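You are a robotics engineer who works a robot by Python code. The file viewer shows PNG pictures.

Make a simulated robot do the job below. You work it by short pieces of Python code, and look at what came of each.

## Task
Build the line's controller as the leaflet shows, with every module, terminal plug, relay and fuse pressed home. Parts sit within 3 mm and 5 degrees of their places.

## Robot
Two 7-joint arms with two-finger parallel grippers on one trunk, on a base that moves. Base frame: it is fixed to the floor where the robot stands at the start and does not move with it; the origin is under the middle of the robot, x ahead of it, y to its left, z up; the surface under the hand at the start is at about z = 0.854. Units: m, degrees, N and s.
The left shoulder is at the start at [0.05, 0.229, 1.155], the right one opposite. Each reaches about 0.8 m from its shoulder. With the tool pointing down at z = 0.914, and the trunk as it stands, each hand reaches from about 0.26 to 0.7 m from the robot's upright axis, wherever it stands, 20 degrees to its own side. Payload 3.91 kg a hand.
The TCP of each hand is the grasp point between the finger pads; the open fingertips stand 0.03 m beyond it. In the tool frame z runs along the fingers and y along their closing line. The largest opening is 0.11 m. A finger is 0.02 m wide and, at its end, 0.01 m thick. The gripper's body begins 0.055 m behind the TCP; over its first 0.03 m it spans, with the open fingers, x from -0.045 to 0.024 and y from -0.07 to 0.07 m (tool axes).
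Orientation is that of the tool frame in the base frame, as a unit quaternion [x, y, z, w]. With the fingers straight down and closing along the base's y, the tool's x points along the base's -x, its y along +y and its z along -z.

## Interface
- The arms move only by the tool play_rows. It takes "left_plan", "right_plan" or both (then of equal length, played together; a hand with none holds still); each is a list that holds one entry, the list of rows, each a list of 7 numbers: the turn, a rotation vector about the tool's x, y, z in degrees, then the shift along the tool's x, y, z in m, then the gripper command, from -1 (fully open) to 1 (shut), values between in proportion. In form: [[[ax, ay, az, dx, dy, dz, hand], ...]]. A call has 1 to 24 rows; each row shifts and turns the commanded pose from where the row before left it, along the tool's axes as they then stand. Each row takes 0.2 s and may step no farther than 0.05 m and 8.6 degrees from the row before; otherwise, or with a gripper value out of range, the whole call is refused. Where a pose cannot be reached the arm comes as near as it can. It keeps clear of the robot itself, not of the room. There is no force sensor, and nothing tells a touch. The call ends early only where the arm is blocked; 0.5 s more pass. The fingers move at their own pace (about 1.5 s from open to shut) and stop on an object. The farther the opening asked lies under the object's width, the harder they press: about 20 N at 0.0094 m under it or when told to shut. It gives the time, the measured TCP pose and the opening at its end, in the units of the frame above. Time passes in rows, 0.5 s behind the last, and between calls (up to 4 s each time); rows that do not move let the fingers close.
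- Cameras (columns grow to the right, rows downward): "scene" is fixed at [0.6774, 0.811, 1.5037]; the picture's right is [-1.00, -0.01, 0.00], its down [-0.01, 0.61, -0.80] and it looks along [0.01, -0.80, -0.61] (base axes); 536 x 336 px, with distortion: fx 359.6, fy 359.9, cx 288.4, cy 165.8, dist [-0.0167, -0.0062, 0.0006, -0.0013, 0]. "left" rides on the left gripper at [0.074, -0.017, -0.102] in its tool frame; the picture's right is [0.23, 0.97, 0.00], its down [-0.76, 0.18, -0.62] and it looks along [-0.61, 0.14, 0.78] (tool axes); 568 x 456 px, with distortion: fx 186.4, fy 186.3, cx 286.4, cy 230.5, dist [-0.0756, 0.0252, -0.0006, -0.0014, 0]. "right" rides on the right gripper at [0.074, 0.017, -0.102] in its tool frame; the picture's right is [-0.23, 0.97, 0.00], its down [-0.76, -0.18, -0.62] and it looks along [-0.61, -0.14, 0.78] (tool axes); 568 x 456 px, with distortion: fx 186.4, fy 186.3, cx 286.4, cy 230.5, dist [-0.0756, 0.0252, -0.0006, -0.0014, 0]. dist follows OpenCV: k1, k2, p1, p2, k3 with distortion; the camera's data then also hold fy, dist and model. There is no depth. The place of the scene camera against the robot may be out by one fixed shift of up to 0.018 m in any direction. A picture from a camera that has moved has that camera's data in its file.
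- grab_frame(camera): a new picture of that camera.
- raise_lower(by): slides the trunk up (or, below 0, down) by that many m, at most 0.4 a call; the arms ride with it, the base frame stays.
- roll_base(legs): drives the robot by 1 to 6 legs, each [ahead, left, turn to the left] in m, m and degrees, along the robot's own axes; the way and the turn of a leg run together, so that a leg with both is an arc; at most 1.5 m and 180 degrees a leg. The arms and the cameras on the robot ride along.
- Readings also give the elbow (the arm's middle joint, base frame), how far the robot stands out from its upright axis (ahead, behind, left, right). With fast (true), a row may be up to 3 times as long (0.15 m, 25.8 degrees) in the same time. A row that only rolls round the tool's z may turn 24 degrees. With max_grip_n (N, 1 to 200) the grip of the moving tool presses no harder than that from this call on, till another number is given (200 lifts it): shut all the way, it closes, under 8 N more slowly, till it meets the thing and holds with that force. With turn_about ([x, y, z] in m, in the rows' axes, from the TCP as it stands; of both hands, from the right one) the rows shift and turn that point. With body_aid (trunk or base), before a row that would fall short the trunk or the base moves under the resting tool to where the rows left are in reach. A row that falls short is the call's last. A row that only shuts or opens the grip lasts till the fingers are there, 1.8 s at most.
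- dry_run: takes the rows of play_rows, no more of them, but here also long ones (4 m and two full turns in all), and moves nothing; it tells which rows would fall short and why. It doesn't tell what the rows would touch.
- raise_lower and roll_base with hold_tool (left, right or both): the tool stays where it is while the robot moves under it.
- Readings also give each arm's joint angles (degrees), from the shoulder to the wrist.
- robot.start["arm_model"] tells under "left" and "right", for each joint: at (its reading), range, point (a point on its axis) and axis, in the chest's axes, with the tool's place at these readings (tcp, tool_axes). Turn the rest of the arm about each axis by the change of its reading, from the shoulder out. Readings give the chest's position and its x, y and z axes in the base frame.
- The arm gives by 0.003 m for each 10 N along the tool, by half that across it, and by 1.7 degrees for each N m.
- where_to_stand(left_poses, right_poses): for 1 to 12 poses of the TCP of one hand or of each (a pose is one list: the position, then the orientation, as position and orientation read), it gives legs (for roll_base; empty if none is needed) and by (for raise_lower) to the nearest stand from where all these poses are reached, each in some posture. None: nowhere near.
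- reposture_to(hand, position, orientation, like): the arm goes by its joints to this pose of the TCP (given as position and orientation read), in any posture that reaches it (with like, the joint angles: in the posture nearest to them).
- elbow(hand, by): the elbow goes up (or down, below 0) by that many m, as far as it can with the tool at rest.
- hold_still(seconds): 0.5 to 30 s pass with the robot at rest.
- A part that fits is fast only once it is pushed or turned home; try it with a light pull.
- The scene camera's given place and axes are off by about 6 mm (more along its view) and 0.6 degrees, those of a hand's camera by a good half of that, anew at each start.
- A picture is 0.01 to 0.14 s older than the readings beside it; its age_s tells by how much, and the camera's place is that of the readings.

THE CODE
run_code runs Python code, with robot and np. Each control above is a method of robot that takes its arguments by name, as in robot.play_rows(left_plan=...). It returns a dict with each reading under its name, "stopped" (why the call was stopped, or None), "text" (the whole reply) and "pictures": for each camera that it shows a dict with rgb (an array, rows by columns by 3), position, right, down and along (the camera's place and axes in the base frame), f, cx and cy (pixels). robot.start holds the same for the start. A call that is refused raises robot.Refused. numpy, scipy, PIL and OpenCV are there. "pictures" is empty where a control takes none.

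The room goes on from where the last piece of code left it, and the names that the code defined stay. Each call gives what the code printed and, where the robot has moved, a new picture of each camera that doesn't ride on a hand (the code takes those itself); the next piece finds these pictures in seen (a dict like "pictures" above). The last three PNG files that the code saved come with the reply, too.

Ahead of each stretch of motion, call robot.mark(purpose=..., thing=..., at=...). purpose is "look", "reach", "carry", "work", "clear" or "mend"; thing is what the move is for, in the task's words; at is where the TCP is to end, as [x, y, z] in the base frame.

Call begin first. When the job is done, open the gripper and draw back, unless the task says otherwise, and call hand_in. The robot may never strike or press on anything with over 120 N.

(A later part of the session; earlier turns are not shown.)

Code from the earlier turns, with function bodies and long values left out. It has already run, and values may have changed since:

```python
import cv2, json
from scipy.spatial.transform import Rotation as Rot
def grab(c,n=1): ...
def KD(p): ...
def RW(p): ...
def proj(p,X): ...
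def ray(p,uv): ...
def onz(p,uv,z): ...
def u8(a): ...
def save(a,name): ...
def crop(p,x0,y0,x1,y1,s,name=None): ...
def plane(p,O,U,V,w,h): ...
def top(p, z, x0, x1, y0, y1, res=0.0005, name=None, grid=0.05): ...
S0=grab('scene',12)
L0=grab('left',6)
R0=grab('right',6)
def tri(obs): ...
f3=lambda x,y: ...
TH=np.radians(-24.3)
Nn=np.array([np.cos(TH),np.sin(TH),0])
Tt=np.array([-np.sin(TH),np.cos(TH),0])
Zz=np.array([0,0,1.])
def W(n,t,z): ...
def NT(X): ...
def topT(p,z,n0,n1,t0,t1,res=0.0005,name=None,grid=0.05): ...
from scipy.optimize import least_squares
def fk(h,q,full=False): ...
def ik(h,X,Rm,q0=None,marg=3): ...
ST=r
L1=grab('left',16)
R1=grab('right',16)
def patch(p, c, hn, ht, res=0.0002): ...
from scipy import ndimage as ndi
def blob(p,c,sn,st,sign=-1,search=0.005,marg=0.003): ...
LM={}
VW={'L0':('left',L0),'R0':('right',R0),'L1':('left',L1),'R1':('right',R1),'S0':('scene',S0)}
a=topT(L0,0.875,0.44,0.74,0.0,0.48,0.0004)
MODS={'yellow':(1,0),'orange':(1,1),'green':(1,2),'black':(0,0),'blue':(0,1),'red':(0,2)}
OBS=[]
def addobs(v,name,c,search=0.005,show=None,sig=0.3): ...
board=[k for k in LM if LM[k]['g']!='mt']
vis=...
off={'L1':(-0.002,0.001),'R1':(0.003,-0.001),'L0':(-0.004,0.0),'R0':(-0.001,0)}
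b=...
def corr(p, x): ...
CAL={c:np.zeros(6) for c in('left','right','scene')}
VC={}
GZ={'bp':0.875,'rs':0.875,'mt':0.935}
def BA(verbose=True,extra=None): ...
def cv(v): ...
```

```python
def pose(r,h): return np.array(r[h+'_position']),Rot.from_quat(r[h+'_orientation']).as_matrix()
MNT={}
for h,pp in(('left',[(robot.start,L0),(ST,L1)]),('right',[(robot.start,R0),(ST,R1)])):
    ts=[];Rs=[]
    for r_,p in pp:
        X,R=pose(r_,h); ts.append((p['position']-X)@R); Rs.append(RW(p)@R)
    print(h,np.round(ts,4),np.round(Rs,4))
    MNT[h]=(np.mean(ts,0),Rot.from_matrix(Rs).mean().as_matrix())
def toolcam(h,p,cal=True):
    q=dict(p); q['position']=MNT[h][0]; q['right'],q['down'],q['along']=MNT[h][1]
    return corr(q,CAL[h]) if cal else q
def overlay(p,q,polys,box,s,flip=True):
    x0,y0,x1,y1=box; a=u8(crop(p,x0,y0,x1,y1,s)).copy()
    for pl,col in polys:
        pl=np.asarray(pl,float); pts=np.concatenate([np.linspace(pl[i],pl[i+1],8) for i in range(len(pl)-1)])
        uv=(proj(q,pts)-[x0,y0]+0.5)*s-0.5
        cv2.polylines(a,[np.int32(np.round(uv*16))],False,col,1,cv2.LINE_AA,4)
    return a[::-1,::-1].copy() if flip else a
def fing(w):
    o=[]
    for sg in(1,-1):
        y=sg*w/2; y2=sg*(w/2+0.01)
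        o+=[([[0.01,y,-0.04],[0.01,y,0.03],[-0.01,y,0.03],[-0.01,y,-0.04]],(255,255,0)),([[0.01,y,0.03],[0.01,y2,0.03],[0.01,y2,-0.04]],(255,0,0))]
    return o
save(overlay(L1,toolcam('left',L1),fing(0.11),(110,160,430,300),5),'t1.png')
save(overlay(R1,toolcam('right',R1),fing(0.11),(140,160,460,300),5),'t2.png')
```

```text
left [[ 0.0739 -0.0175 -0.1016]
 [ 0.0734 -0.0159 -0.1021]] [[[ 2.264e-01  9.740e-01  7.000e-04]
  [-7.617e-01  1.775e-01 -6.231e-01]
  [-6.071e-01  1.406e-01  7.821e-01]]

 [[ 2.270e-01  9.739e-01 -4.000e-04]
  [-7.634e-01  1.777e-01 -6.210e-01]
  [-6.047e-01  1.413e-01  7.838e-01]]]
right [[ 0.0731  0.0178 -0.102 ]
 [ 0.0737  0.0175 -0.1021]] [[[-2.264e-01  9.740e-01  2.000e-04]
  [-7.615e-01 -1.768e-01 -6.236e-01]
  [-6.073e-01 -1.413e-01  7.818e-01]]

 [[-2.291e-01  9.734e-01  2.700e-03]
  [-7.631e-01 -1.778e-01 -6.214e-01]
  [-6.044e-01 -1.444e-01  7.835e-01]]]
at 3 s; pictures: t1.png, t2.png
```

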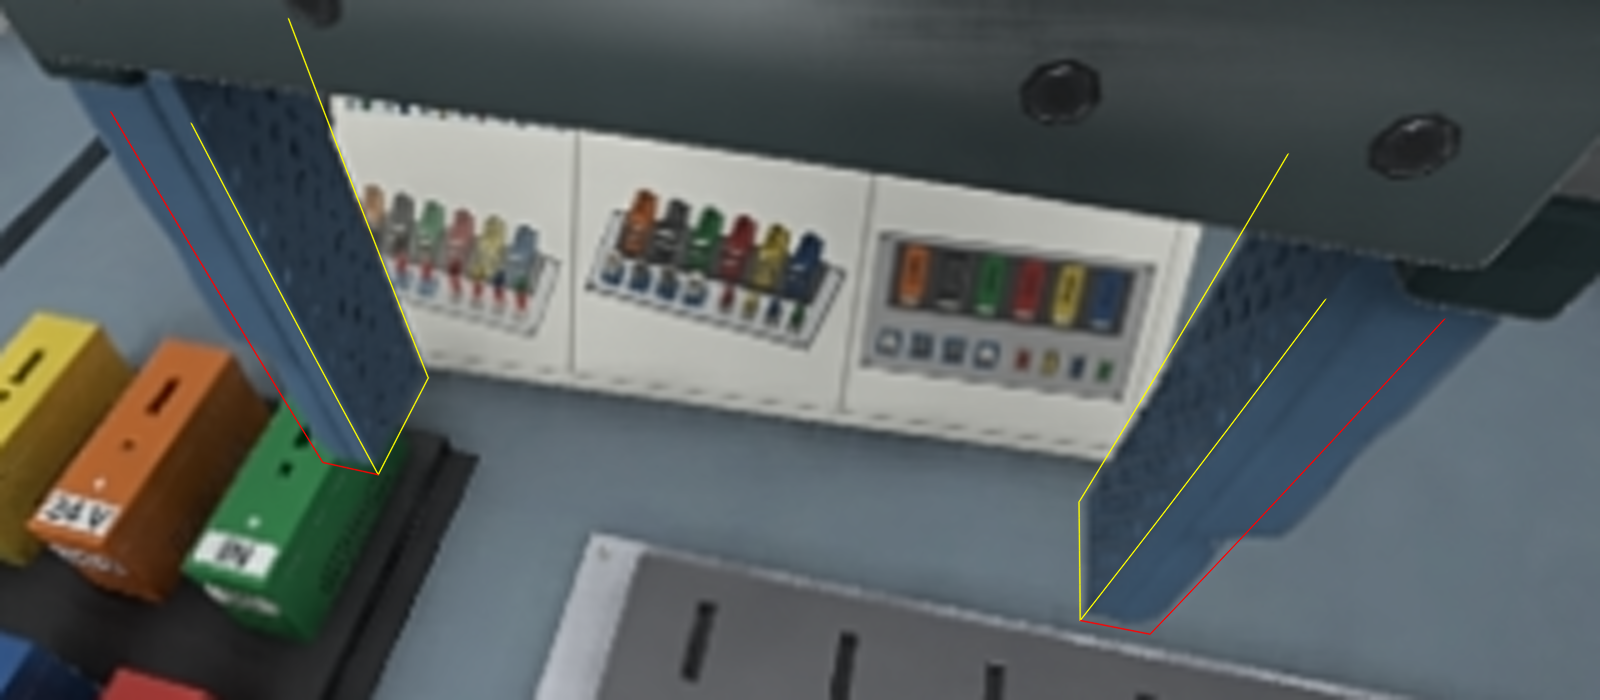

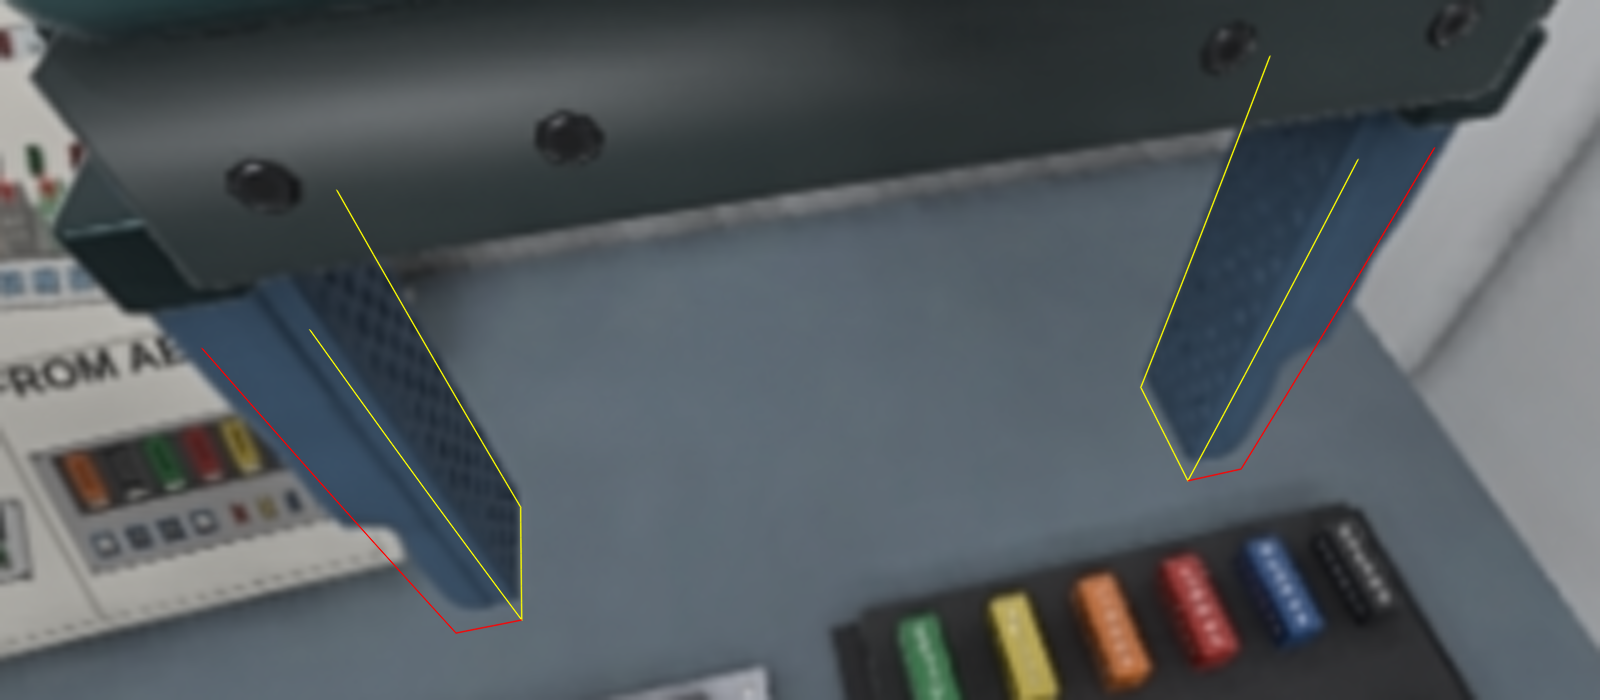

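```python
g=robot.grab_frame(camera='left'); print(g['text']); print(g.keys())
print(L1['position'],g['pictures']['left']['position'])
def tiles(items,hw,s):
    T=[]
    for p,(u,v) in items:
        x0,y0=int(round(u))-hw,int(round(v))-hw
        a=crop(p,x0,y0,x0+2*hw+1,y0+2*hw+1,s); a=u8((a-a.min())/(a.max()-a.min())*255).copy()
        c=(np.array([u-x0,v-y0])+0.5)*s-0.5; cv2.drawMarker(a,tuple(np.int32(np.round(c))),(255,0,0),0,15,1)
        T.append(a)
    return np.hstack(T)
scr={'left':[f3(441,810),f3(653,843),f3(1104,901),f3(1253,916)],'right':[f3(507,886),f3(641,871),f3(1039,816),f3(1221,788)]}
fl=lambda x,y,box:np.array([box[2]-(x+0.5)/5-0.5,box[3]-(y+0.5)/5-0.5])
bl=(110,160,430,300);br=(140,160,460,300)
tip={'left':[fl(1080,502,bl),fl(1081,619,bl),fl(428,378,bl),fl(378,470,bl)],'right':[fl(1146,385,br),fl(1193,459,br),fl(519,502,br),fl(517,600,br)]}
save(np.vstack([tiles([(L0,u) for u in scr['left']],14,12),tiles([(R0,u) for u in scr['right']],14,12)]),'t1.png')
save(np.vstack([tiles([(L0,u) for u in tip['left']],14,12),tiles([(L1,u) for u in tip['left']],14,12),tiles([(R0,u) for u in tip['right']],14,12),tiles([(R1,u) for u in tip['right']],14,12)]),'t2.png')
```

```text
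taken
dict_keys(['stopped', 'text', 'taken', 'pictures'])
[0.6165 0.1019 1.2343] [0.6165 0.1019 1.2343]
at 3 s; pictures: t1.png, t2.png
```

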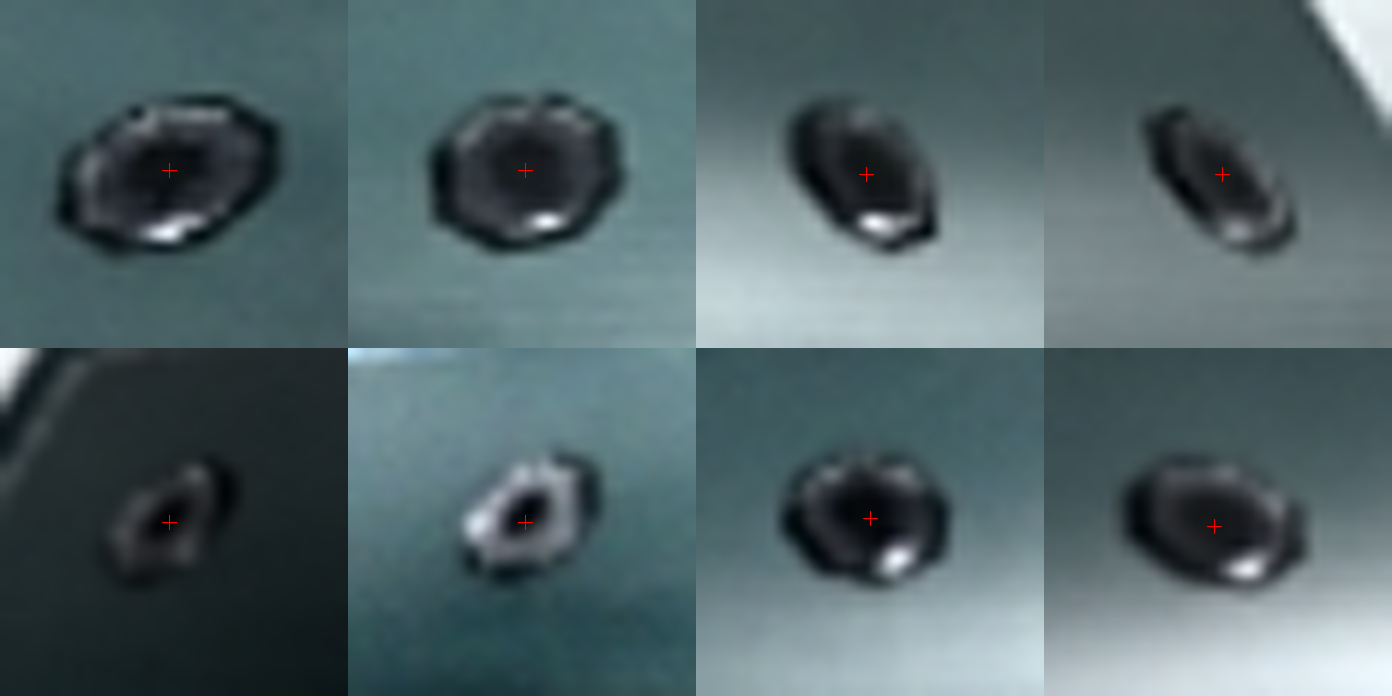

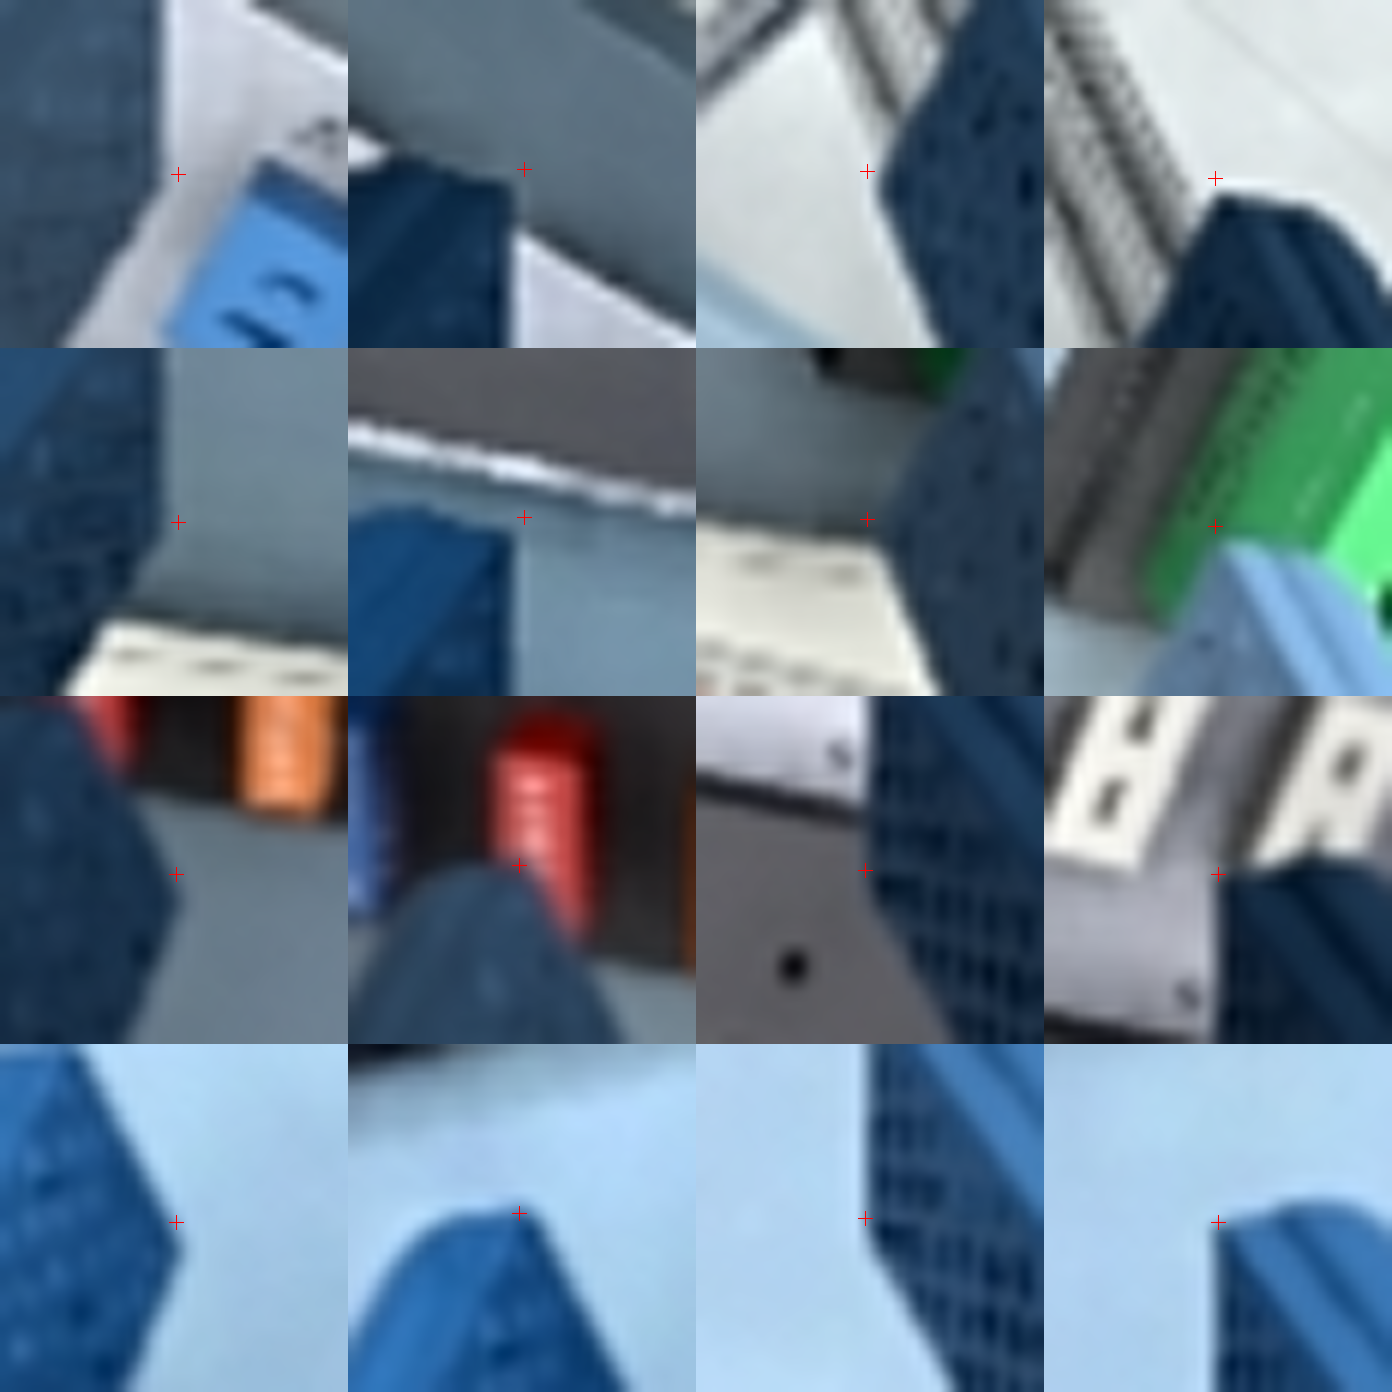

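```python
tipo={'left':np.array(tip['left'])+[[-1.3,1.2],[-.8,1.5],[.8,1.4],[.5,1.3]],'right':np.array(tip['right'])+[[.8,2.2],[1,-.4],[.1,1.6],[0,0]]}
scro={'left':np.array(scr['left'])+[[0,.4],[.2,.3],[-.2,.2],[-.2,.5]],'right':np.array(scr['right'])+[[.1,0],[.5,-.5],[-.3,.2],[.1,-.3]]}
for h,s_ in(('left',1),('right',-1)):
    M=np.array([[s_*0.2265,0.974,0],[-0.7617,s_*0.1771,-0.6232],[-0.607,s_*0.1412,0.782]]); u_,_,v_=np.linalg.svd(M)
    MNT[h]=(np.array([0.0737,-s_*0.0172,-0.102]),u_@v_)
def ftool(x,prior=True):
    res=[]; xs,zs,ya,yb,xc,hw,zt,ho=x[12:]
    for i,(h,p) in enumerate((('left',L0),('right',R0))):
        q=corr(toolcam(h,p,False),x[6*i:6*i+6])
        res.append((proj(q,[[xs,-yb,zs],[xs,-ya,zs],[xs,ya,zs],[xs,yb,zs]])-scro[h]).ravel()/0.4)
        res.append((proj(q,[[xc-hw,-ho,zt],[xc+hw,-ho,zt],[xc-hw,ho,zt],[xc+hw,ho,zt]])-tipo[h]).ravel()/0.4)
        if prior: res.append(x[6*i:6*i+6]/np.r_[[np.radians(0.3)]*3,[0.003]*3])
    res.append([xc/0.0003,(hw-0.01)/0.0005,(zt-0.03)/0.0007,(ho-0.055)/0.0003])
    return np.concatenate(res)
s=least_squares(ftool,np.r_[CAL['left'],CAL['right'],0.024,-0.065,0.03,0.055,0,0.01,0.03,0.055],x_scale=1e-3)
print(np.round(s.fun,1)); print(np.round(s.x*1e3,2))
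from scipy.optimize._numdiff import approx_derivative
J=approx_derivative(lambda x:ftool(x,False),s.x,abs_step=1e-6); r0=ftool(s.x,False)
Jn=J[:,12:]; Pm=np.eye(len(r0))-Jn@np.linalg.pinv(Jn); TJ=Pm@J[:,:12]; Tr=Pm@r0; Tx=s.x[:12].copy()
def extra(C,Z,Pn):
    out=list(Tr+TJ@(np.r_[C['left'],C['right']]-Tx))
    return np.array(out)
BA(extra=extra)
for k in LM: print(k,np.round(LM[k]['c'],4))
```

```text
[-0.3  0.2  0.2 -0.1  0.1 -0.2 -0.2 -0.   0.9 -0.5 -0.4  0.1 -0.1  0.4
  0.   0.2 -0.1  0.1  0.4  0.5 -0.6  1.7 -0.1  0.4  0.1  0.5  0.  -0.7
 -0.2  0.  -0.2  0.   0.2 -0.7  0.7  0.4 -0.4 -0.1  0.1 -0.2 -0.6 -0.4
 -0.2 -1.1 -0.  -0.9 -0.2  0.3]
[-7.600e-01  6.200e-01  2.120e+00  1.490e+00 -1.770e+00  5.220e+00
  5.600e-01 -1.180e+00 -3.240e+00 -1.310e+00 -7.100e-01 -3.290e+00
  2.220e+01 -6.291e+01  2.502e+01  4.568e+01 -1.000e-02  9.550e+00
  2.983e+01  5.508e+01]
L0 15 rms 0.14 bad [] dpose [-0.08  0.03  0.05] [ 0.22  0.18 -0.19]
L1 31 rms 0.1 bad [] dpose [ 0.03 -0.05  0.  ] [-0.16 -0.28  0.16]
R0 13 rms 0.12 bad [] dpose [-0.01 -0.08 -0.04] [-0.22 -0.02  0.15]
R1 16 rms 0.09 bad [] dpose [-0.01  0.08  0.01] [ 0.22  0.15 -0.14]
S0 32 rms 0.09 bad [] dpose [-0.02 -0.01  0.01] [0.01 0.02 0.02]
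left [-0.32 -0.09  0.14] [ 1.8 -2.4  5. ] sd [0.13 0.1  0.07] [0.3 0.6 0.9]
right [-0.19  0.01 -0.18] [-1.6 -1.3 -3.5] sd [0.13 0.1  0.08] [0.3 0.6 0.9]
scene [-0.69 -0.29  0.19] [ 6.8 12.8 14.3] sd [0.18 0.17 0.19] [2.6 2.6 3.6]
{'bp': np.float64(0.8679), 'mt': np.float64(0.9158), 'rs': np.float64(0.8681)} [0.0015 0.0014 0.0015]
slot1 [0.6548 0.3862 0.8679]
key1 [0.5986 0.3894 0.8679]
slot2 [0.6544 0.3279 0.8679]
key2 [0.5983 0.3252 0.8679]
slot3 [0.6543 0.2697 0.8679]
key3 [0.6073 0.2728 0.8679]
slot4 [0.654  0.2115 0.8679]
key4 [0.6071 0.2087 0.8679]
slot5 [0.6539 0.1534 0.8679]
key5 [0.6162 0.1567 0.8679]
slot6 [0.6537 0.0953 0.8679]
key6 [0.616  0.0924 0.8679]
ra1 [0.5313 0.4062 0.8681]
rb1 [0.5173 0.4065 0.8681]
ra2 [0.5312 0.3562 0.8681]
rb2 [0.5172 0.3562 0.8681]
ra3 [0.5312 0.3061 0.8681]
rb3 [0.5172 0.3061 0.8681]
ra4 [0.5312 0.256  0.8681]
rb4 [0.517  0.2559 0.8681]
ms_yellow [0.6869 0.6966 0.9158]
ml_yellow [0.6429 0.6968 0.9158]
ms_orange [0.6867 0.6265 0.9158]
ml_orange [0.6427 0.6267 0.9158]
ms_green [0.6868 0.5568 0.9158]
ml_green [0.6425 0.5565 0.9158]
ms_black [0.5521 0.6971 0.9158]
ml_black [0.5075 0.6976 0.9158]
ms_blue [0.5504 0.6269 0.9158]
ml_blue [0.5074 0.6275 0.9158]
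ms_red [0.5514 0.5568 0.9158]
ml_red [0.5073 0.5573 0.9158]
at 3 s; pictures: none, as the robot has not moved
```

```python
YAWB=np.radians(-0.2)   # board yaw against my bench frame
def Rtool(yaw=0.): return (Rot.from_euler('z',TH+yaw)*Rot.from_quat([0,1,0,0])).as_matrix()
def campose2tool(h,p):
    R=RW(p).T@MNT[h][1]; return p['position']-R@MNT[h][0],R
def fuse_pose(h,r,p):
    X1,R1_=pose(r,h); X2,R2_=campose2tool(h,p)
    return (X1+X2)/2,Rot.from_matrix([R1_,R2_]).mean().as_matrix()
CMD={'left':fuse_pose('left',ST,L1),'right':fuse_pose('right',ST,R1)}; GR={'left':-1.,'right':-1.}
def gcmd(w): return float(np.clip(1-2*w/0.11,-1,1))
def poly(pts,rad):
    pts=[np.array(p,float) for p in pts]; out=[pts[0]]
    for i in range(1,len(pts)-1):
        a,b,c=pts[i-1:i+2]; la,lc=np.linalg.norm(b-a),np.linalg.norm(c-b); r=rad[i-1] if hasattr(rad,'__len__') else rad
        ra=min(r,la*(0.95 if i==1 else 0.5)); rc=min(r,lc*(0.95 if i==len(pts)-2 else 0.5))
        p0=b+(a-b)/max(la,1e-9)*ra; p2=b+(c-b)/max(lc,1e-9)*rc
        for s in np.linspace(0,1,12): out.append((1-s)**2*p0+2*s*(1-s)*b+s*s*p2)
    out.append(pts[-1]); return np.array(out)
def path(h,wps,R1=None,grip=None,vmax=0.04,rad=0.03,v0=0.008,v1=0.006,acc=0.012,gspan=(0,0.6),start=None):
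    X0,R0_=CMD[h] if start is None else start[:2]; g0=GR[h] if start is None else start[2]
    R1=R0_ if R1 is None else R1; g1=g0 if grip is None else grip
    P_=poly([X0]+list(wps),rad); s=np.r_[0,np.cumsum(np.linalg.norm(np.diff(P_,axis=0),axis=1))]; L=s[-1]
    n=1
    while True:
        v=np.minimum(vmax,np.minimum(v0+acc*np.arange(n),v1+acc*np.arange(n)[::-1]))
        if v.sum()>=L: break
        n+=1
    u=np.cumsum(v)/v.sum(); rv=Rot.from_matrix(R0_.T@R1).as_rotvec(); out=[]
    for i,a in enumerate(u):
        X=np.array([np.interp(a*L,s,P_[:,k]) for k in range(3)])
        gg=g0+(g1-g0)*np.clip((a-gspan[0])/(gspan[1]-gspan[0]),0,1)
        out.append((X,R0_@Rot.from_rotvec(rv*a).as_matrix(),gg))
    return out
def torows(h,seq):
    X,R=CMD[h]; rows=[]
    for X2,R2,g in seq:
        rows.append([float(x) for x in np.r_[np.degrees(Rot.from_matrix(R.T@R2).as_rotvec()),R.T@(X2-X),g]]); X,R=X2,R2
    return rows
LOG=[]
def ang(R,Rref): return np.degrees(Rot.from_matrix(R@Rref.T).as_rotvec())
def play(seqs,quiet=False,**kw):
    global ST
    n=max(len(s) for s in seqs.values()); seqs={h:s+[s[-1]]*(n-len(s)) for h,s in seqs.items()}
    r=robot.play_rows(**{h+'_plan':[torows(h,s)] for h,s in seqs.items()},**kw); ST=r
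    for h,s in seqs.items():
        CMD[h]=s[-1][:2]; GR[h]=s[-1][2]; X,R=pose(r,h)
        LOG.append((h,CMD[h],r))
        if not quiet: print(h,n,'rows t',r['time_s'],'cmd',np.round(NT(CMD[h][0]),4),'err mm',np.round(NT(X-CMD[h][0])*1e3,1),'ang',np.round(NT(ang(R,CMD[h][1])),2),'w',r[h+'_grip_width'],'chest z',r['chest position'][2],'stop',r['stopped'])
    if r['stopped']: print(r['text']); raise RuntimeError('stopped')
    return r
def dry(h,wps,R1=None):
    seq=[(np.array(w),CMD[h][1] if R1 is None else R1,GR[h]) for w in wps]
    print(robot.dry_run(**{h+'_plan':[torows(h,seq)]})['text'])
dry('left',[W(0.665,0.626,0.98),W(0.665,0.626,0.917),W(0.665,0.626,1.0),W(0.632,0.386,1.0),W(0.632,0.386,0.915),W(0.632,0.386,1.0),W(0.53,0.697,0.98),W(0.53,0.697,0.915),W(0.665,0.697,0.99),W(0.665,0.697,0.915),W(0.632,0.27,1.0),W(0.632,0.153,1.0),W(0.632,0.153,0.91),W(0.632,0.095,1.0),W(0.632,0.095,0.91)],Rtool())
q=toolcam('left',L1)
for xy in [(1222,538),(1285,533),(1160,618),(1495,320)]:
    d=ray(q,fl(*xy,bl))[0]; print(np.round(q['position']+d*(0.0095-q['position'][0])/d[0],4))
print([np.round(NT(CMD[h][0]),4) for h in CMD],[np.round(NT(ang(CMD[h][1],Rtool())),2) for h in CMD])
```

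```text
left hand would fall short: row 14, 15 (row 14: the arm would meet the other arm; short by 0.035 m and 0.0 degrees; another posture of the arm reaches the last pose; with body_aid the robot looks for a place from which the rows are in reach)
[ 0.0095 -0.0634  0.0039]
[ 0.0095 -0.0692  0.0003]
[ 0.0095 -0.0647  0.0276]
[ 0.0095 -0.069  -0.0383]
[array([0.5935, 0.3631, 1.1323]), array([0.6173, 0.0073, 1.1737])] [array([ 0.02, -0.03, -0.06]), array([-0.04, -0.03, -0.13])]
at 3 s; pictures: scene
```

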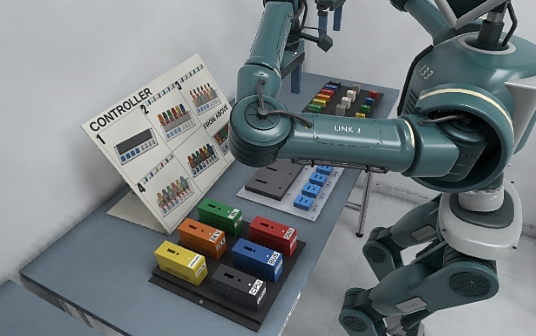

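```python
def snap(h,name,n=6):
    p=grab(h,n); VW[name]=(h,p); p['reading']=pose(ST,h); p['cmd']=CMD[h]; return p
def show(name,fn='hand.png',box=(0,0,568,456),s=2.5): save(crop(VW[name][1],*box,s)[::-1,::-1],fn)
robot.mark(purpose='reach',thing='orange 24 V module',at=list(W(0.666,0.6266,0.919)))
play({'left':path('left',[W(0.666,0.6266,1.05),W(0.666,0.6266,0.972)],Rtool(),gcmd(0.056),rad=0.12)})
p=snap('left','L2'); show('L2'); print(ST['left_joint angles'])
X,R=campose2tool('left',p); print(np.round(NT(X-CMD['left'][0])*1e3,1),np.round(NT(ang(R,CMD['left'][1])),2))
topT(cv('L2'),GZ['mt'],0.48,0.74,0.52,0.74,0.00025,'t1.png',0.01*2)
```

```text
left 12 rows t 5.3 cmd [0.666  0.6266 0.972 ] err mm [ 0.6 -1.5 -0.7] ang [-0.16  0.2  -0.3 ] w 0.0562 chest z 1.1547 stop None
[94.1, 66.4, -94.2, 92.7, -88.1, 89.6, -153.8]
[ 0.1  0.2 -1. ] [-0.24  0.12 -0.21]
at 5 s; pictures: scene, hand.png, t1.png
```

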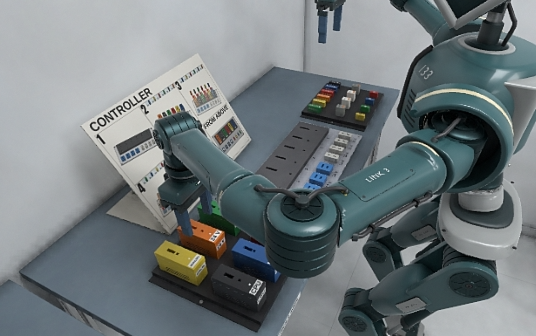

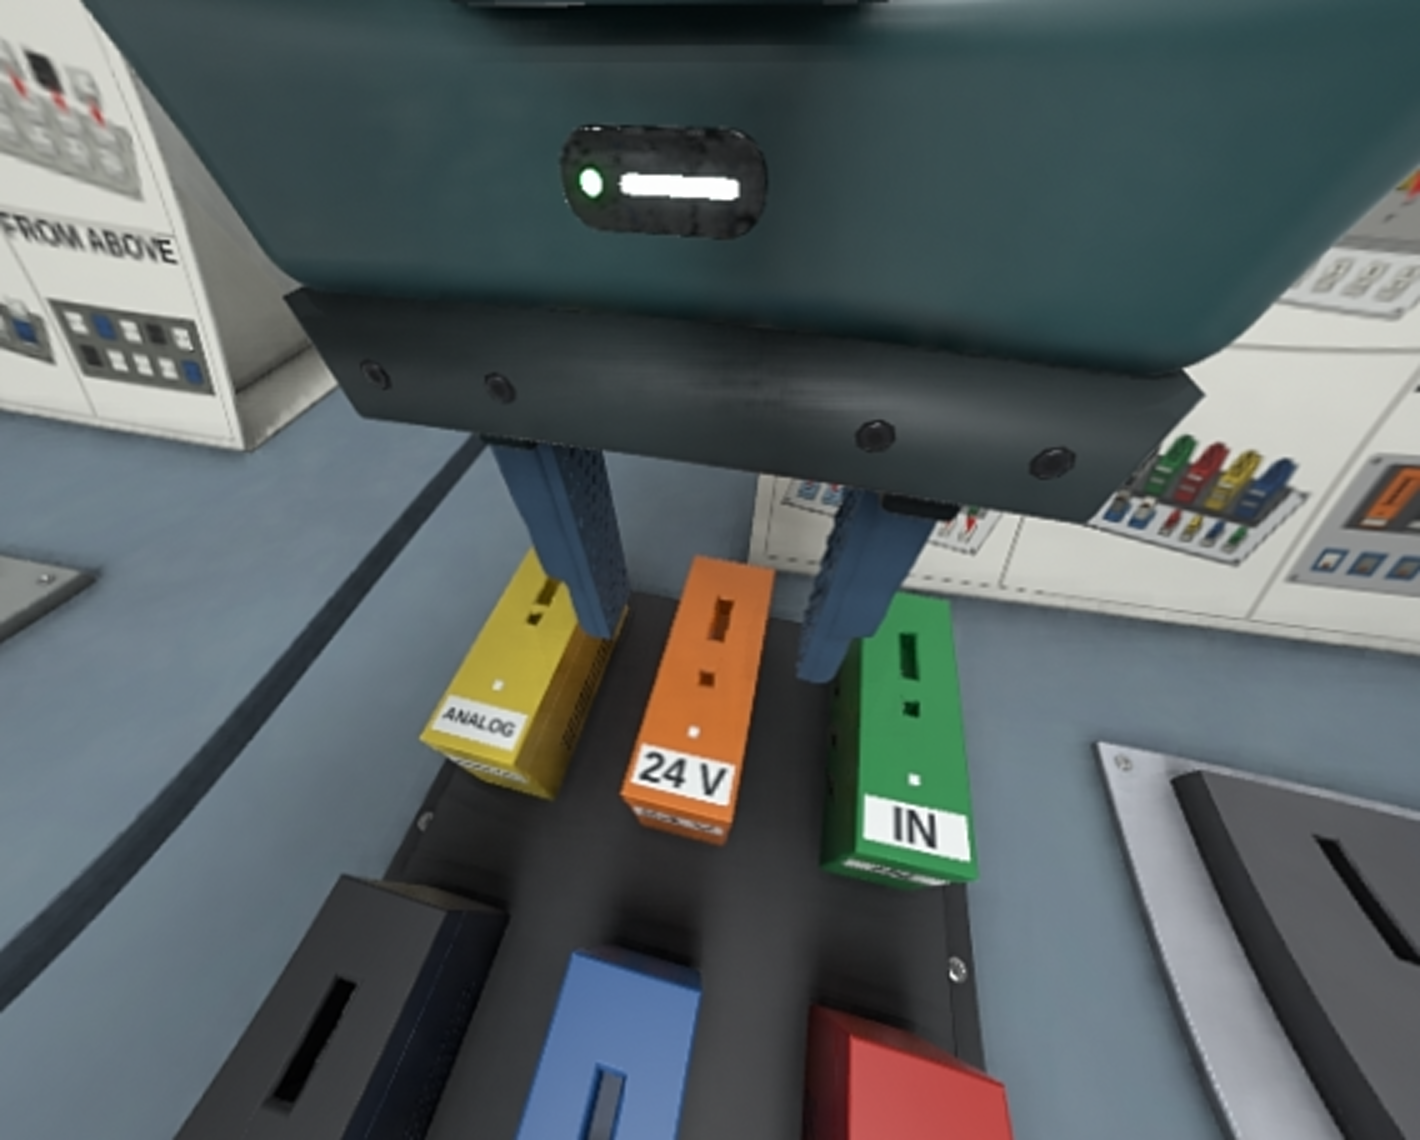

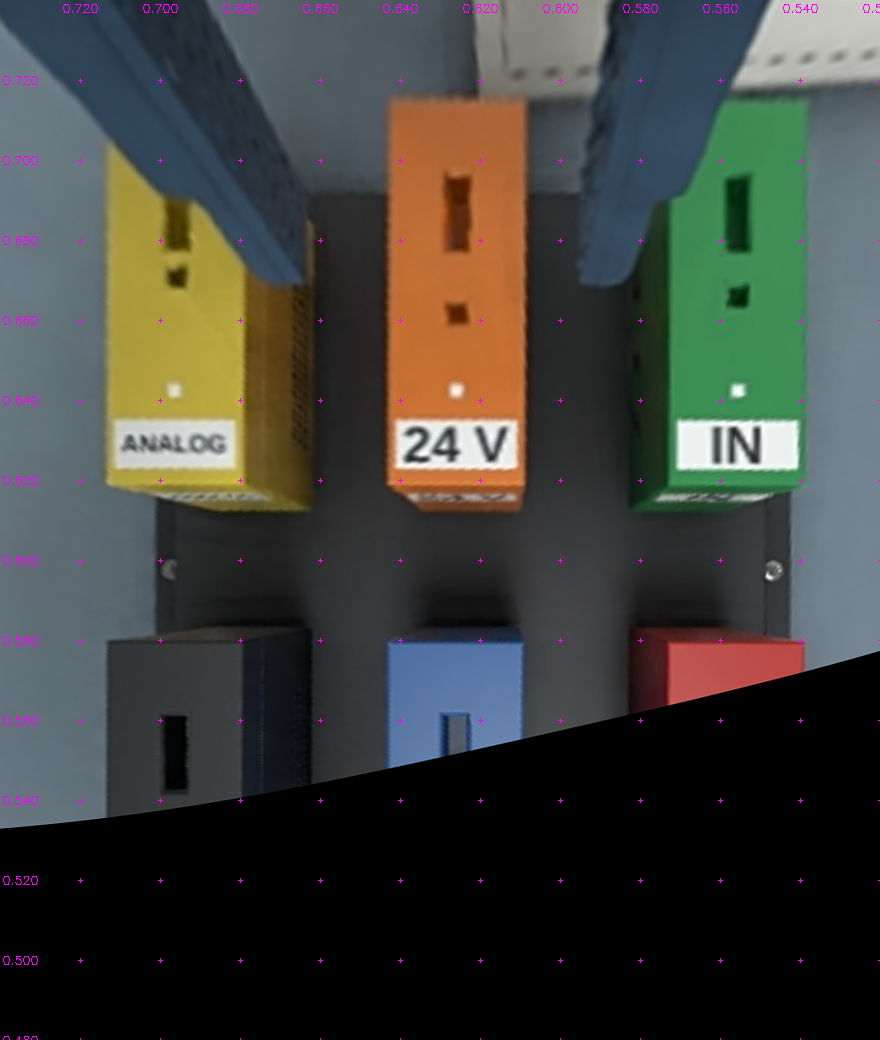

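```python
def addv(v,names,search=0.002,sig=0.3,pr=True):
    q=cv(v)
    for k in names:
        l=LM[k]; b=blob(q,l['c'],*l['s'],sign=l['sg'],search=search,marg=l.get('marg',0.003))
        if b is None: print('fail',k); continue
        OBS[:]=[o for o in OBS if not(o[0]==v and o[1]==k)]; OBS.append((v,k,b['uv'],sig))
        if pr: print(k,np.round((b['c']-l['c'])[:2]*1e3,1),round(float(b['con'])),round(b['area'],2),end='; ')
    if pr: print()
def edges(q,segs,hw=2.5,step=2.0,img=None,minc=4):
    # segs: list of (A,B) in q's frame. returns (seg index, fraction, image point, normal, strength)
    im=np.asarray(q['rgb'],np.float32) if img is None else img; out=[]; ds=np.arange(-hw-1,hw+1.01,0.25)
    for i,(A,B) in enumerate(segs):
        A,B=np.array(A,float),np.array(B,float); L=np.linalg.norm(proj(q,A)-proj(q,B)); n=max(2,int(L/step))
        fr=(np.arange(n)+0.5)/n; X=A+fr[:,None]*(B-A); uv=proj(q,X); tg=proj(q,X+1e-3*(B-A))-uv; tg/=np.linalg.norm(tg,axis=1)[:,None]; nr=np.c_[-tg[:,1],tg[:,0]]
        pr=0
        for a in(-0.7,0,0.7):
            S=uv[:,None]+nr[:,None]*ds[None,:,None]+a*tg[:,None]
            pr=pr+np.stack([ndi.map_coordinates(im[...,c],[S[...,1],S[...,0]],order=1,mode='nearest') for c in range(3)],-1)/3
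        g=np.linalg.norm(ndi.gaussian_filter1d(pr,2,axis=1,order=1,mode='nearest'),axis=2)*4
        for j in range(n):
            if not(2<uv[j,0]<im.shape[1]-3 and 2<uv[j,1]<im.shape[0]-3): continue
            k=4+g[j,4:-4].argmax()
            if g[j,k]<minc or k in(4,len(ds)-5): continue
            d=ds[k]+0.25*0.5*(g[j,k-1]-g[j,k+1])/(g[j,k-1]-2*g[j,k]+g[j,k+1]-1e-9)
            out.append((i,fr[j],uv[j]+d*nr[j],nr[j],g[j,k]))
    return out
def rect(cn,ct,sn,st,z=0,trim=0.12,sides='fblr'):
    a,b=sn/2,st/2; k=1-2*trim
    S={'f':([cn-a,ct-b*k,z],[cn-a,ct+b*k,z]),'b':([cn+a,ct-b*k,z],[cn+a,ct+b*k,z]),'l':([cn-a*k,ct+b,z],[cn+a*k,ct+b,z]),'r':([cn-a*k,ct-b,z],[cn+a*k,ct-b,z])}
    return [S[s] for s in sides]
def rectfit(q,c,sn,st,hw=2.5,yaw=0.,pr=False,it=3,fixyaw=False):
    x=np.array([c[0],c[1],sn,st,yaw]); z=c[2]
    def segs(x):
        Rz=Rot.from_euler('z',x[4]).as_matrix()
        return [tuple(W(*(Rz@np.array(P_)+[x[0],x[1],z])) for P_ in s) for s in rect(0,0,x[2],x[3])]
    for k in range(it):
        E=edges(q,segs(x),hw if k==0 else 1.5,step=1.2); 
        if len(E)<5: return None
        ii=np.array([e[0] for e in E]); fr=np.array([e[1] for e in E]); U=np.array([e[2] for e in E]); N_=np.array([e[3] for e in E])
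        def f(x):
            S=np.array(segs(x)); X=S[ii,0]+fr[:,None]*(S[ii,1]-S[ii,0]); return np.r_[((proj(q,X)-U)*N_).sum(1),(x[2]-sn)*50,(x[3]-st)*50,(x[4]-yaw)*(1000 if fixyaw else 1)]
        s=least_squares(f,x,loss='soft_l1',f_scale=0.3,x_scale=[1e-3]*4+[1e-2]); x=s.x
    if pr: print('rect c',np.round(x[:2],4),'size',np.round(x[2:4]*1e3,1),'yaw',round(np.degrees(x[4]),2),'n',np.bincount(ii,minlength=4),'rms',round(np.sqrt(np.mean(s.fun**2)),2))
    return x
addv('L2',['ms_orange','ms_green','ml_yellow','ml_orange','ml_green'])
for m,(r_,c_) in MODS.items(): LM['mb_'+m]=dict(c=LM['ml_'+m]['c']+[-0.0135,0,0],s=(0.012,0.030),sg=1,g='mt')
def addrect(v,names,sig=0.3,pr=True,hw=2.5):
    q=cv(v)
    for k in names:
        l=LM[k]; x=rectfit(q,l['c'],*l['s'],hw=hw,fixyaw=True,yaw=YAWB)
        if x is None: print('fail',k); continue
        OBS[:]=[o for o in OBS if not(o[0]==v and o[1]==k)]; OBS.append((v,k,proj(q,W(x[0],x[1],l['c'][2])),sig))
        if pr: print(k,np.round((x[:2]-l['c'][:2])*1e3,1),np.round(x[2:4]*1e3,1),end='; ')
    if pr: print()
for m in MODS: LM['mo_'+m]=dict(c=LM['ml_'+m]['c']+[0.0243,0,0],s=(0.096,0.034),sg=1,g='mt')
addrect('L2',['mo_orange','mo_green','ms_black','ms_blue']); addrect('L1',['mo_orange','mo_yellow','mo_blue','mo_red','mo_black'],hw=1.5)
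BA(extra=extra)
for k in LM:
    if k[:2] in('mo','ms','ml'): print(k,np.round(LM[k]['c'],4))
q=cv('L2'); rectfit(q,LM['mo_orange']['c'],0.096,0.034,pr=True); rectfit(q,LM['mo_green']['c'],0.096,0.034,pr=True); rectfit(q,LM['mb_orange']['c'],0.012,0.030,pr=True);rectfit(q,LM['ms_orange']['c'],0.019,0.006,pr=True,hw=1.5)
def truepose(v):
    c,p=VW[v]; return campose2tool(c,corr(p,VC[v]))
X,R=truepose('L2'); print(np.round(NT(X),4),np.round(NT(ang(R,Rtool())),2))
```

```text
ms_orange [ 0.2 -0.9] 99 0.92; ms_green [-0.3 -1.1] 94 0.92; ml_yellow [-0.3 -0.3] 95 0.86; ml_orange [-0.2 -0.7] 121 0.8; ml_green [-0.  -0.9] 127 0.73; 
mo_orange [ 0.  -0.8] [96.4 34.2]; mo_green [ 0.1 -1. ] [96.2 34.2]; ms_black [-0.2 -0.8] [18.4  5.7]; ms_blue [-0.4 -0.8] [18.   7.6]; 
mo_orange [-0.1 -0.1] [96.8 34.6]; mo_yellow [-1.5  0. ] [98.9 34.7]; mo_blue [ 0.2 -0.2] [96.3 34.8]; mo_red [ 0.1 -0.2] [96.1 34.3]; mo_black [ 0.4 -0.6] [96.1 33.7]; 
L0 15 rms 0.14 bad [] dpose [-0.09  0.02  0.05] [ 0.18  0.22 -0.19]
L1 36 rms 0.09 bad [] dpose [ 0.03 -0.06 -0.01] [-0.25 -0.31  0.07]
L2 9 rms 0.04 bad [] dpose [0.01 0.01 0.01] [ 0.06 -0.03  0.1 ]
R0 13 rms 0.12 bad [] dpose [-0.02 -0.08 -0.03] [-0.19  0.    0.16]
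R1 16 rms 0.09 bad [] dpose [0.   0.08 0.01] [ 0.23  0.13 -0.16]
S0 32 rms 0.1 bad [] dpose [-0.02 -0.01  0.01] [0.01 0.02 0.03]
left [-0.31 -0.1   0.14] [ 1.8 -2.3  5. ] sd [0.11 0.09 0.07] [0.3 0.6 0.9]
right [-0.19  0.02 -0.18] [-1.6 -1.2 -3.5] sd [0.12 0.09 0.07] [0.3 0.6 0.9]
scene [-0.67 -0.29  0.2 ] [ 7.2 12.5 15.8] sd [0.16 0.16 0.17] [2.2 2.3 2.1]
{'bp': np.float64(0.8685), 'mt': np.float64(0.9164), 'rs': np.float64(0.8686)} [0.0012 0.0011 0.0012]
ms_yellow [0.6865 0.6957 0.9164]
ml_yellow [0.6424 0.6961 0.9164]
ms_orange [0.6865 0.6257 0.9164]
ml_orange [0.6423 0.626  0.9164]
ms_green [0.6862 0.556  0.9164]
ml_green [0.6422 0.5559 0.9164]
ms_black [0.5521 0.6961 0.9164]
ml_black [0.5074 0.6968 0.9164]
ms_blue [0.5501 0.6262 0.9164]
ml_blue [0.5073 0.6268 0.9164]
ms_red [0.5513 0.5562 0.9164]
ml_red [0.5072 0.5567 0.9164]
mo_yellow [0.6653 0.6959 0.9164]
mo_orange [0.6667 0.6259 0.9164]
mo_green [0.6665 0.5558 0.9164]
mo_black [0.532  0.6962 0.9164]
mo_blue [0.5318 0.6266 0.9164]
mo_red [0.5316 0.5565 0.9164]
rect c [0.6667 0.6259] size [96.1 34.1] yaw -0.17 n [29 20 60 64] rms 0.1
rect c [0.6671 0.5558] size [97.  34.1] yaw -0.18 n [32  2 52 65] rms 0.18
rect c [0.629  0.6261] size [12.3 30.5] yaw -0.12 n [25 24 10 10] rms 0.08
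rect c [0.6861 0.6258] size [18.5  6.2] yaw -0.22 n [ 4  4 10 10] rms 0.22
[0.6661 0.6269 0.9709] [-0.22  0.13 -0.22]
at 5 s; pictures: none, as the robot has not moved
```

```python
def shut(h,g=1.): return [(CMD[h][0],CMD[h][1],g)]
seq=path('left',[W(0.6666,0.6257,0.9214)],grip=gcmd(0.046),vmax=0.02,gspan=(0,1)); seq.append((seq[-1][0],seq[-1][1],1.))
play({'left':seq})
p=snap('left','L3'); show('L3')
X,R=campose2tool('left',p); print(np.round(NT(X-CMD['left'][0])*1e3,1),np.round(NT(ang(R,CMD['left'][1])),2))
```

```text
left 5 rows t 7.2 cmd [0.6666 0.6257 0.9214] err mm [-0.1 -1.8  0.1] ang [ 0.05 -0.22 -0.19] w 0.0337 chest z 1.1547 stop None
[-0.  -0.5 -0.3] [ 0.03 -0.31 -0.18]
at 7 s; pictures: scene, hand.png
```

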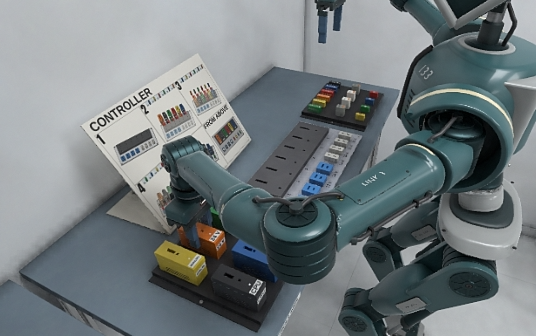

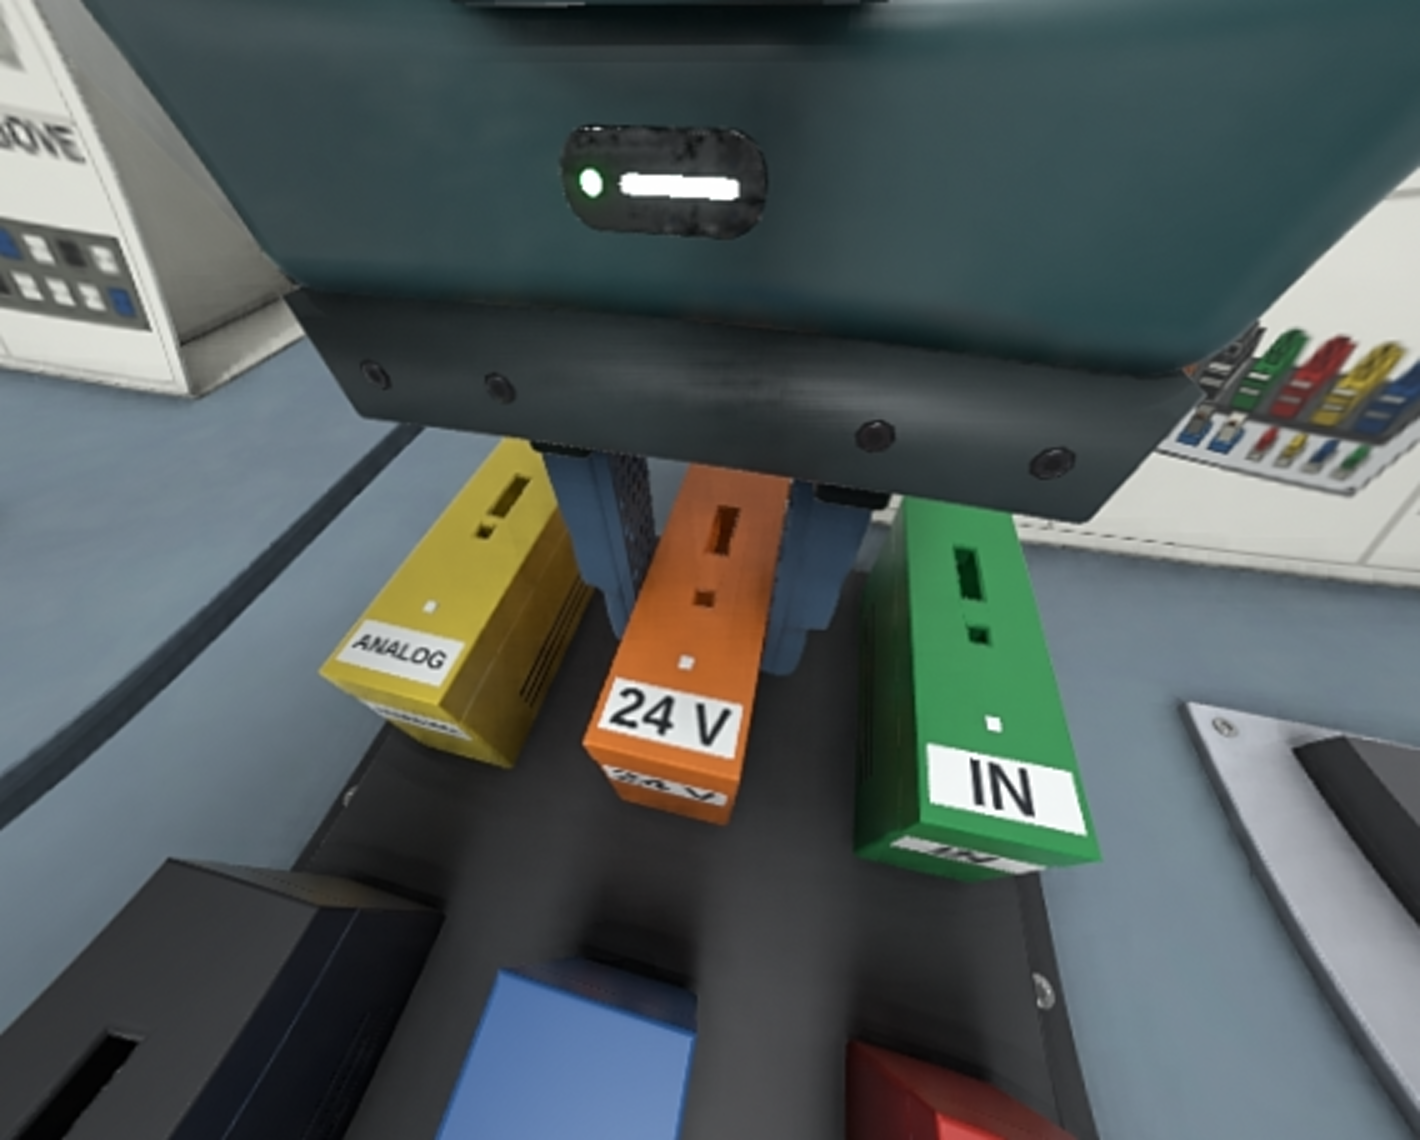

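```python
BW=np.array([Nn,Tt,Zz]).T  # bench->base
def objfit(q,segfun,X0,R0_,par0=(),hw=3,pw=None,it=3,pr=True,prior=(0.005,np.radians(3)),minc=4):
    # object axes (n,t,z); X0,R0_ in q's frame. prior: sigma of shift, of turn (scalars or 3-vectors in object axes)
    x=np.r_[np.zeros(6),par0]; par0=np.array(par0,float); sg=np.r_[np.broadcast_to(prior[1],3),np.broadcast_to(prior[0],3)]
    def S(x):
        R=R0_@Rot.from_rotvec(x[:3]).as_matrix(); return np.array(segfun(*x[6:]),float)@R.T+X0+R0_@x[3:6]
    for k in range(it):
        E=edges(q,S(x),hw if k==0 else (2 if k==1 else 1.25),step=1.5,minc=minc)
        ii=np.array([e[0] for e in E]); fr=np.array([e[1] for e in E]); U=np.array([e[2] for e in E]); N_=np.array([e[3] for e in E]); cnt=np.bincount(ii,minlength=len(S(x)))
        wt=np.minimum(1,np.array([e[4] for e in E])/15)/np.sqrt(np.maximum(1,cnt[ii]/8))
        def f(x):
            s=S(x); X=s[ii,0]+fr[:,None]*(s[ii,1]-s[ii,0]); return np.r_[((proj(q,X)-U)*N_).sum(1)*wt/0.3,x[:6]/sg,(x[6:]-par0)/(0.01 if pw is None else np.array(pw))]
        s=least_squares(f,x,loss='soft_l1',f_scale=1,x_scale=1e-3); x=s.x
    sd=np.sqrt(np.diag(np.linalg.pinv(s.jac.T@s.jac)))
    R=R0_@Rot.from_rotvec(x[:3]).as_matrix(); X=X0+R0_@x[3:6]
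    if pr:
        e=s.fun[:len(E)]*0.3/wt
        print(' fit d',np.round(x[3:6]*1e3,2),'deg',np.round(np.degrees(x[:3]),2),'par',np.round(x[6:]*1e3,2),'sd',np.round(sd[3:6]*1e3,2),np.round(np.degrees(sd[:3]),2),np.round(sd[6:]*1e3,2),'n',cnt,'med',[round(float(np.median(e[ii==i])),1) if cnt[i] else None for i in range(len(cnt))])
    return X,R,x[6:],S(x)
def drawsegs(q,S,box,s,fn=None,col=(255,0,255)):
    a=overlay(q,q,[(g,col) for g in S],box,s)
    if fn: save(a,fn)
    return a
def modsegs(H=0.048,lab=-0.0377,ln=0.012,lt=0.030):
    a,b=0.048,0.017
    S=[([-a,-b*.85,0],[-a,b*.85,0]),([-a*.95,b,0],[-0.014,b,0]),([-a*.95,-b,0],[0.040,-b,0]),([-0.014,b,0],[0.040,b,0])]
    S+=rect(lab,0,ln,lt)+[([-a,b,-0.003],[-a,b,-H+0.003]),([-a,-b,-0.003],[-a,-b,-H+0.003]),([-a,-b*.85,-H],[-a,b*.85,-H])]
    return S
addv('L3',['ms_yellow','ms_green','ml_yellow','ml_green']); addrect('L3',['mb_green','mb_yellow']); addrect('L2',['mb_green','mb_yellow']); BA(extra=extra)
q=cv('L3')
for m in ('orange','green'):
    X,R,par,S=objfit(q,modsegs,W(*LM['mo_'+m]['c']),BW@Rot.from_euler('z',YAWB).as_matrix(),(0.048,-0.0377,0.012,0.030))
    print(m,np.round(NT(X),4))
    if m=='orange': So=S; Xo,Ro=X,R
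drawsegs(q,list(So)+list(S),(110,90,350,280),6,'t1.png')
Xt,Rt=truepose('L3'); print('tool',np.round(NT(Xt),4),np.round(NT(ang(Rt,Rtool())),2),'obj in tool',np.round((Xo-Xt)@Rt,4))
```

```text
ms_yellow [ 0.2 -0.7] 104 0.92; ms_green [ 0.2 -1.1] 102 0.9; ml_yellow [ 0.2 -0.4] 97 0.77; ml_green [ 0.2 -1.2] 154 0.67; 
mb_green [0.  0.4] [12.2 30. ]; mb_yellow [-0.2 -0.8] [12.3 30.3]; 
mb_green [-0.2 -0.7] [12.3 30.3]; mb_yellow [-0.3 -0.3] [12.1 30.6]; 
L0 15 rms 0.14 bad [] dpose [-0.1   0.01  0.05] [ 0.16  0.24 -0.19]
L1 36 rms 0.09 bad [] dpose [ 0.04 -0.07 -0.01] [-0.3  -0.3   0.03]
L2 11 rms 0.6 bad [('mb_green', [2.7, 0.7])] dpose [ 0.01 -0.02  0.  ] [-0.19 -0.04 -0.02]
L3 6 rms 0.09 bad [] dpose [0.   0.04 0.  ] [ 0.29 -0.03  0.15]
R0 13 rms 0.12 bad [] dpose [-0.02 -0.07 -0.03] [-0.17  0.01  0.17]
R1 16 rms 0.09 bad [] dpose [0.01 0.08 0.01] [ 0.24  0.12 -0.17]
S0 32 rms 0.11 bad [] dpose [-0.02 -0.01  0.01] [0.01 0.02 0.03]
left [-0.32 -0.11  0.14] [ 1.9 -2.3  5. ] sd [0.11 0.09 0.07] [0.3 0.6 0.9]
right [-0.19  0.02 -0.17] [-1.6 -1.2 -3.5] sd [0.12 0.09 0.07] [0.3 0.6 0.9]
scene [-0.66 -0.28  0.22] [ 7.2 12.5 16.7] sd [0.16 0.16 0.17] [2.2 2.2 2. ]
{'bp': np.float64(0.8688), 'mt': np.float64(0.9166), 'rs': np.float64(0.8689)} [0.0012 0.001  0.0011]
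 fit d [0.28 0.06 0.17] deg [-0.01 -1.05 -0.16] par [ 59.15 -37.87  12.1   30.35] sd [0.07 0.07 0.25] [0.17 0.18 0.08] [1.34 0.07 0.09 0.11] n [36 34 75 39 28 26 10 11 16 11 24] med [0.0, 0.1, 0.2, -0.1, -0.0, -0.0, 0.0, 0.0, 0.1, 0.0, -0.0]
orange [0.6668 0.6256 0.9168]
 fit d [ 0.4  -0.19 -0.21] deg [ 0.51 -0.61  0.33] par [ 56.02 -37.95  12.16  30.44] sd [0.1  0.18 0.32] [0.28 0.13 0.09] [1.07 0.06 0.09 0.11] n [40 37 86 41 32 29 12 13 14 28 27] med [0.1, 0.3, 0.1, -0.1, 0.0, -0.0, -0.2, -0.1, 0.0, -0.1, -0.0]
green [0.6668 0.5553 0.9164]
tool [0.6666 0.6256 0.921 ] [ 0.05 -0.3  -0.16] obj in tool [-0.0002 -0.      0.0042]
at 7 s; pictures: t1.png
```

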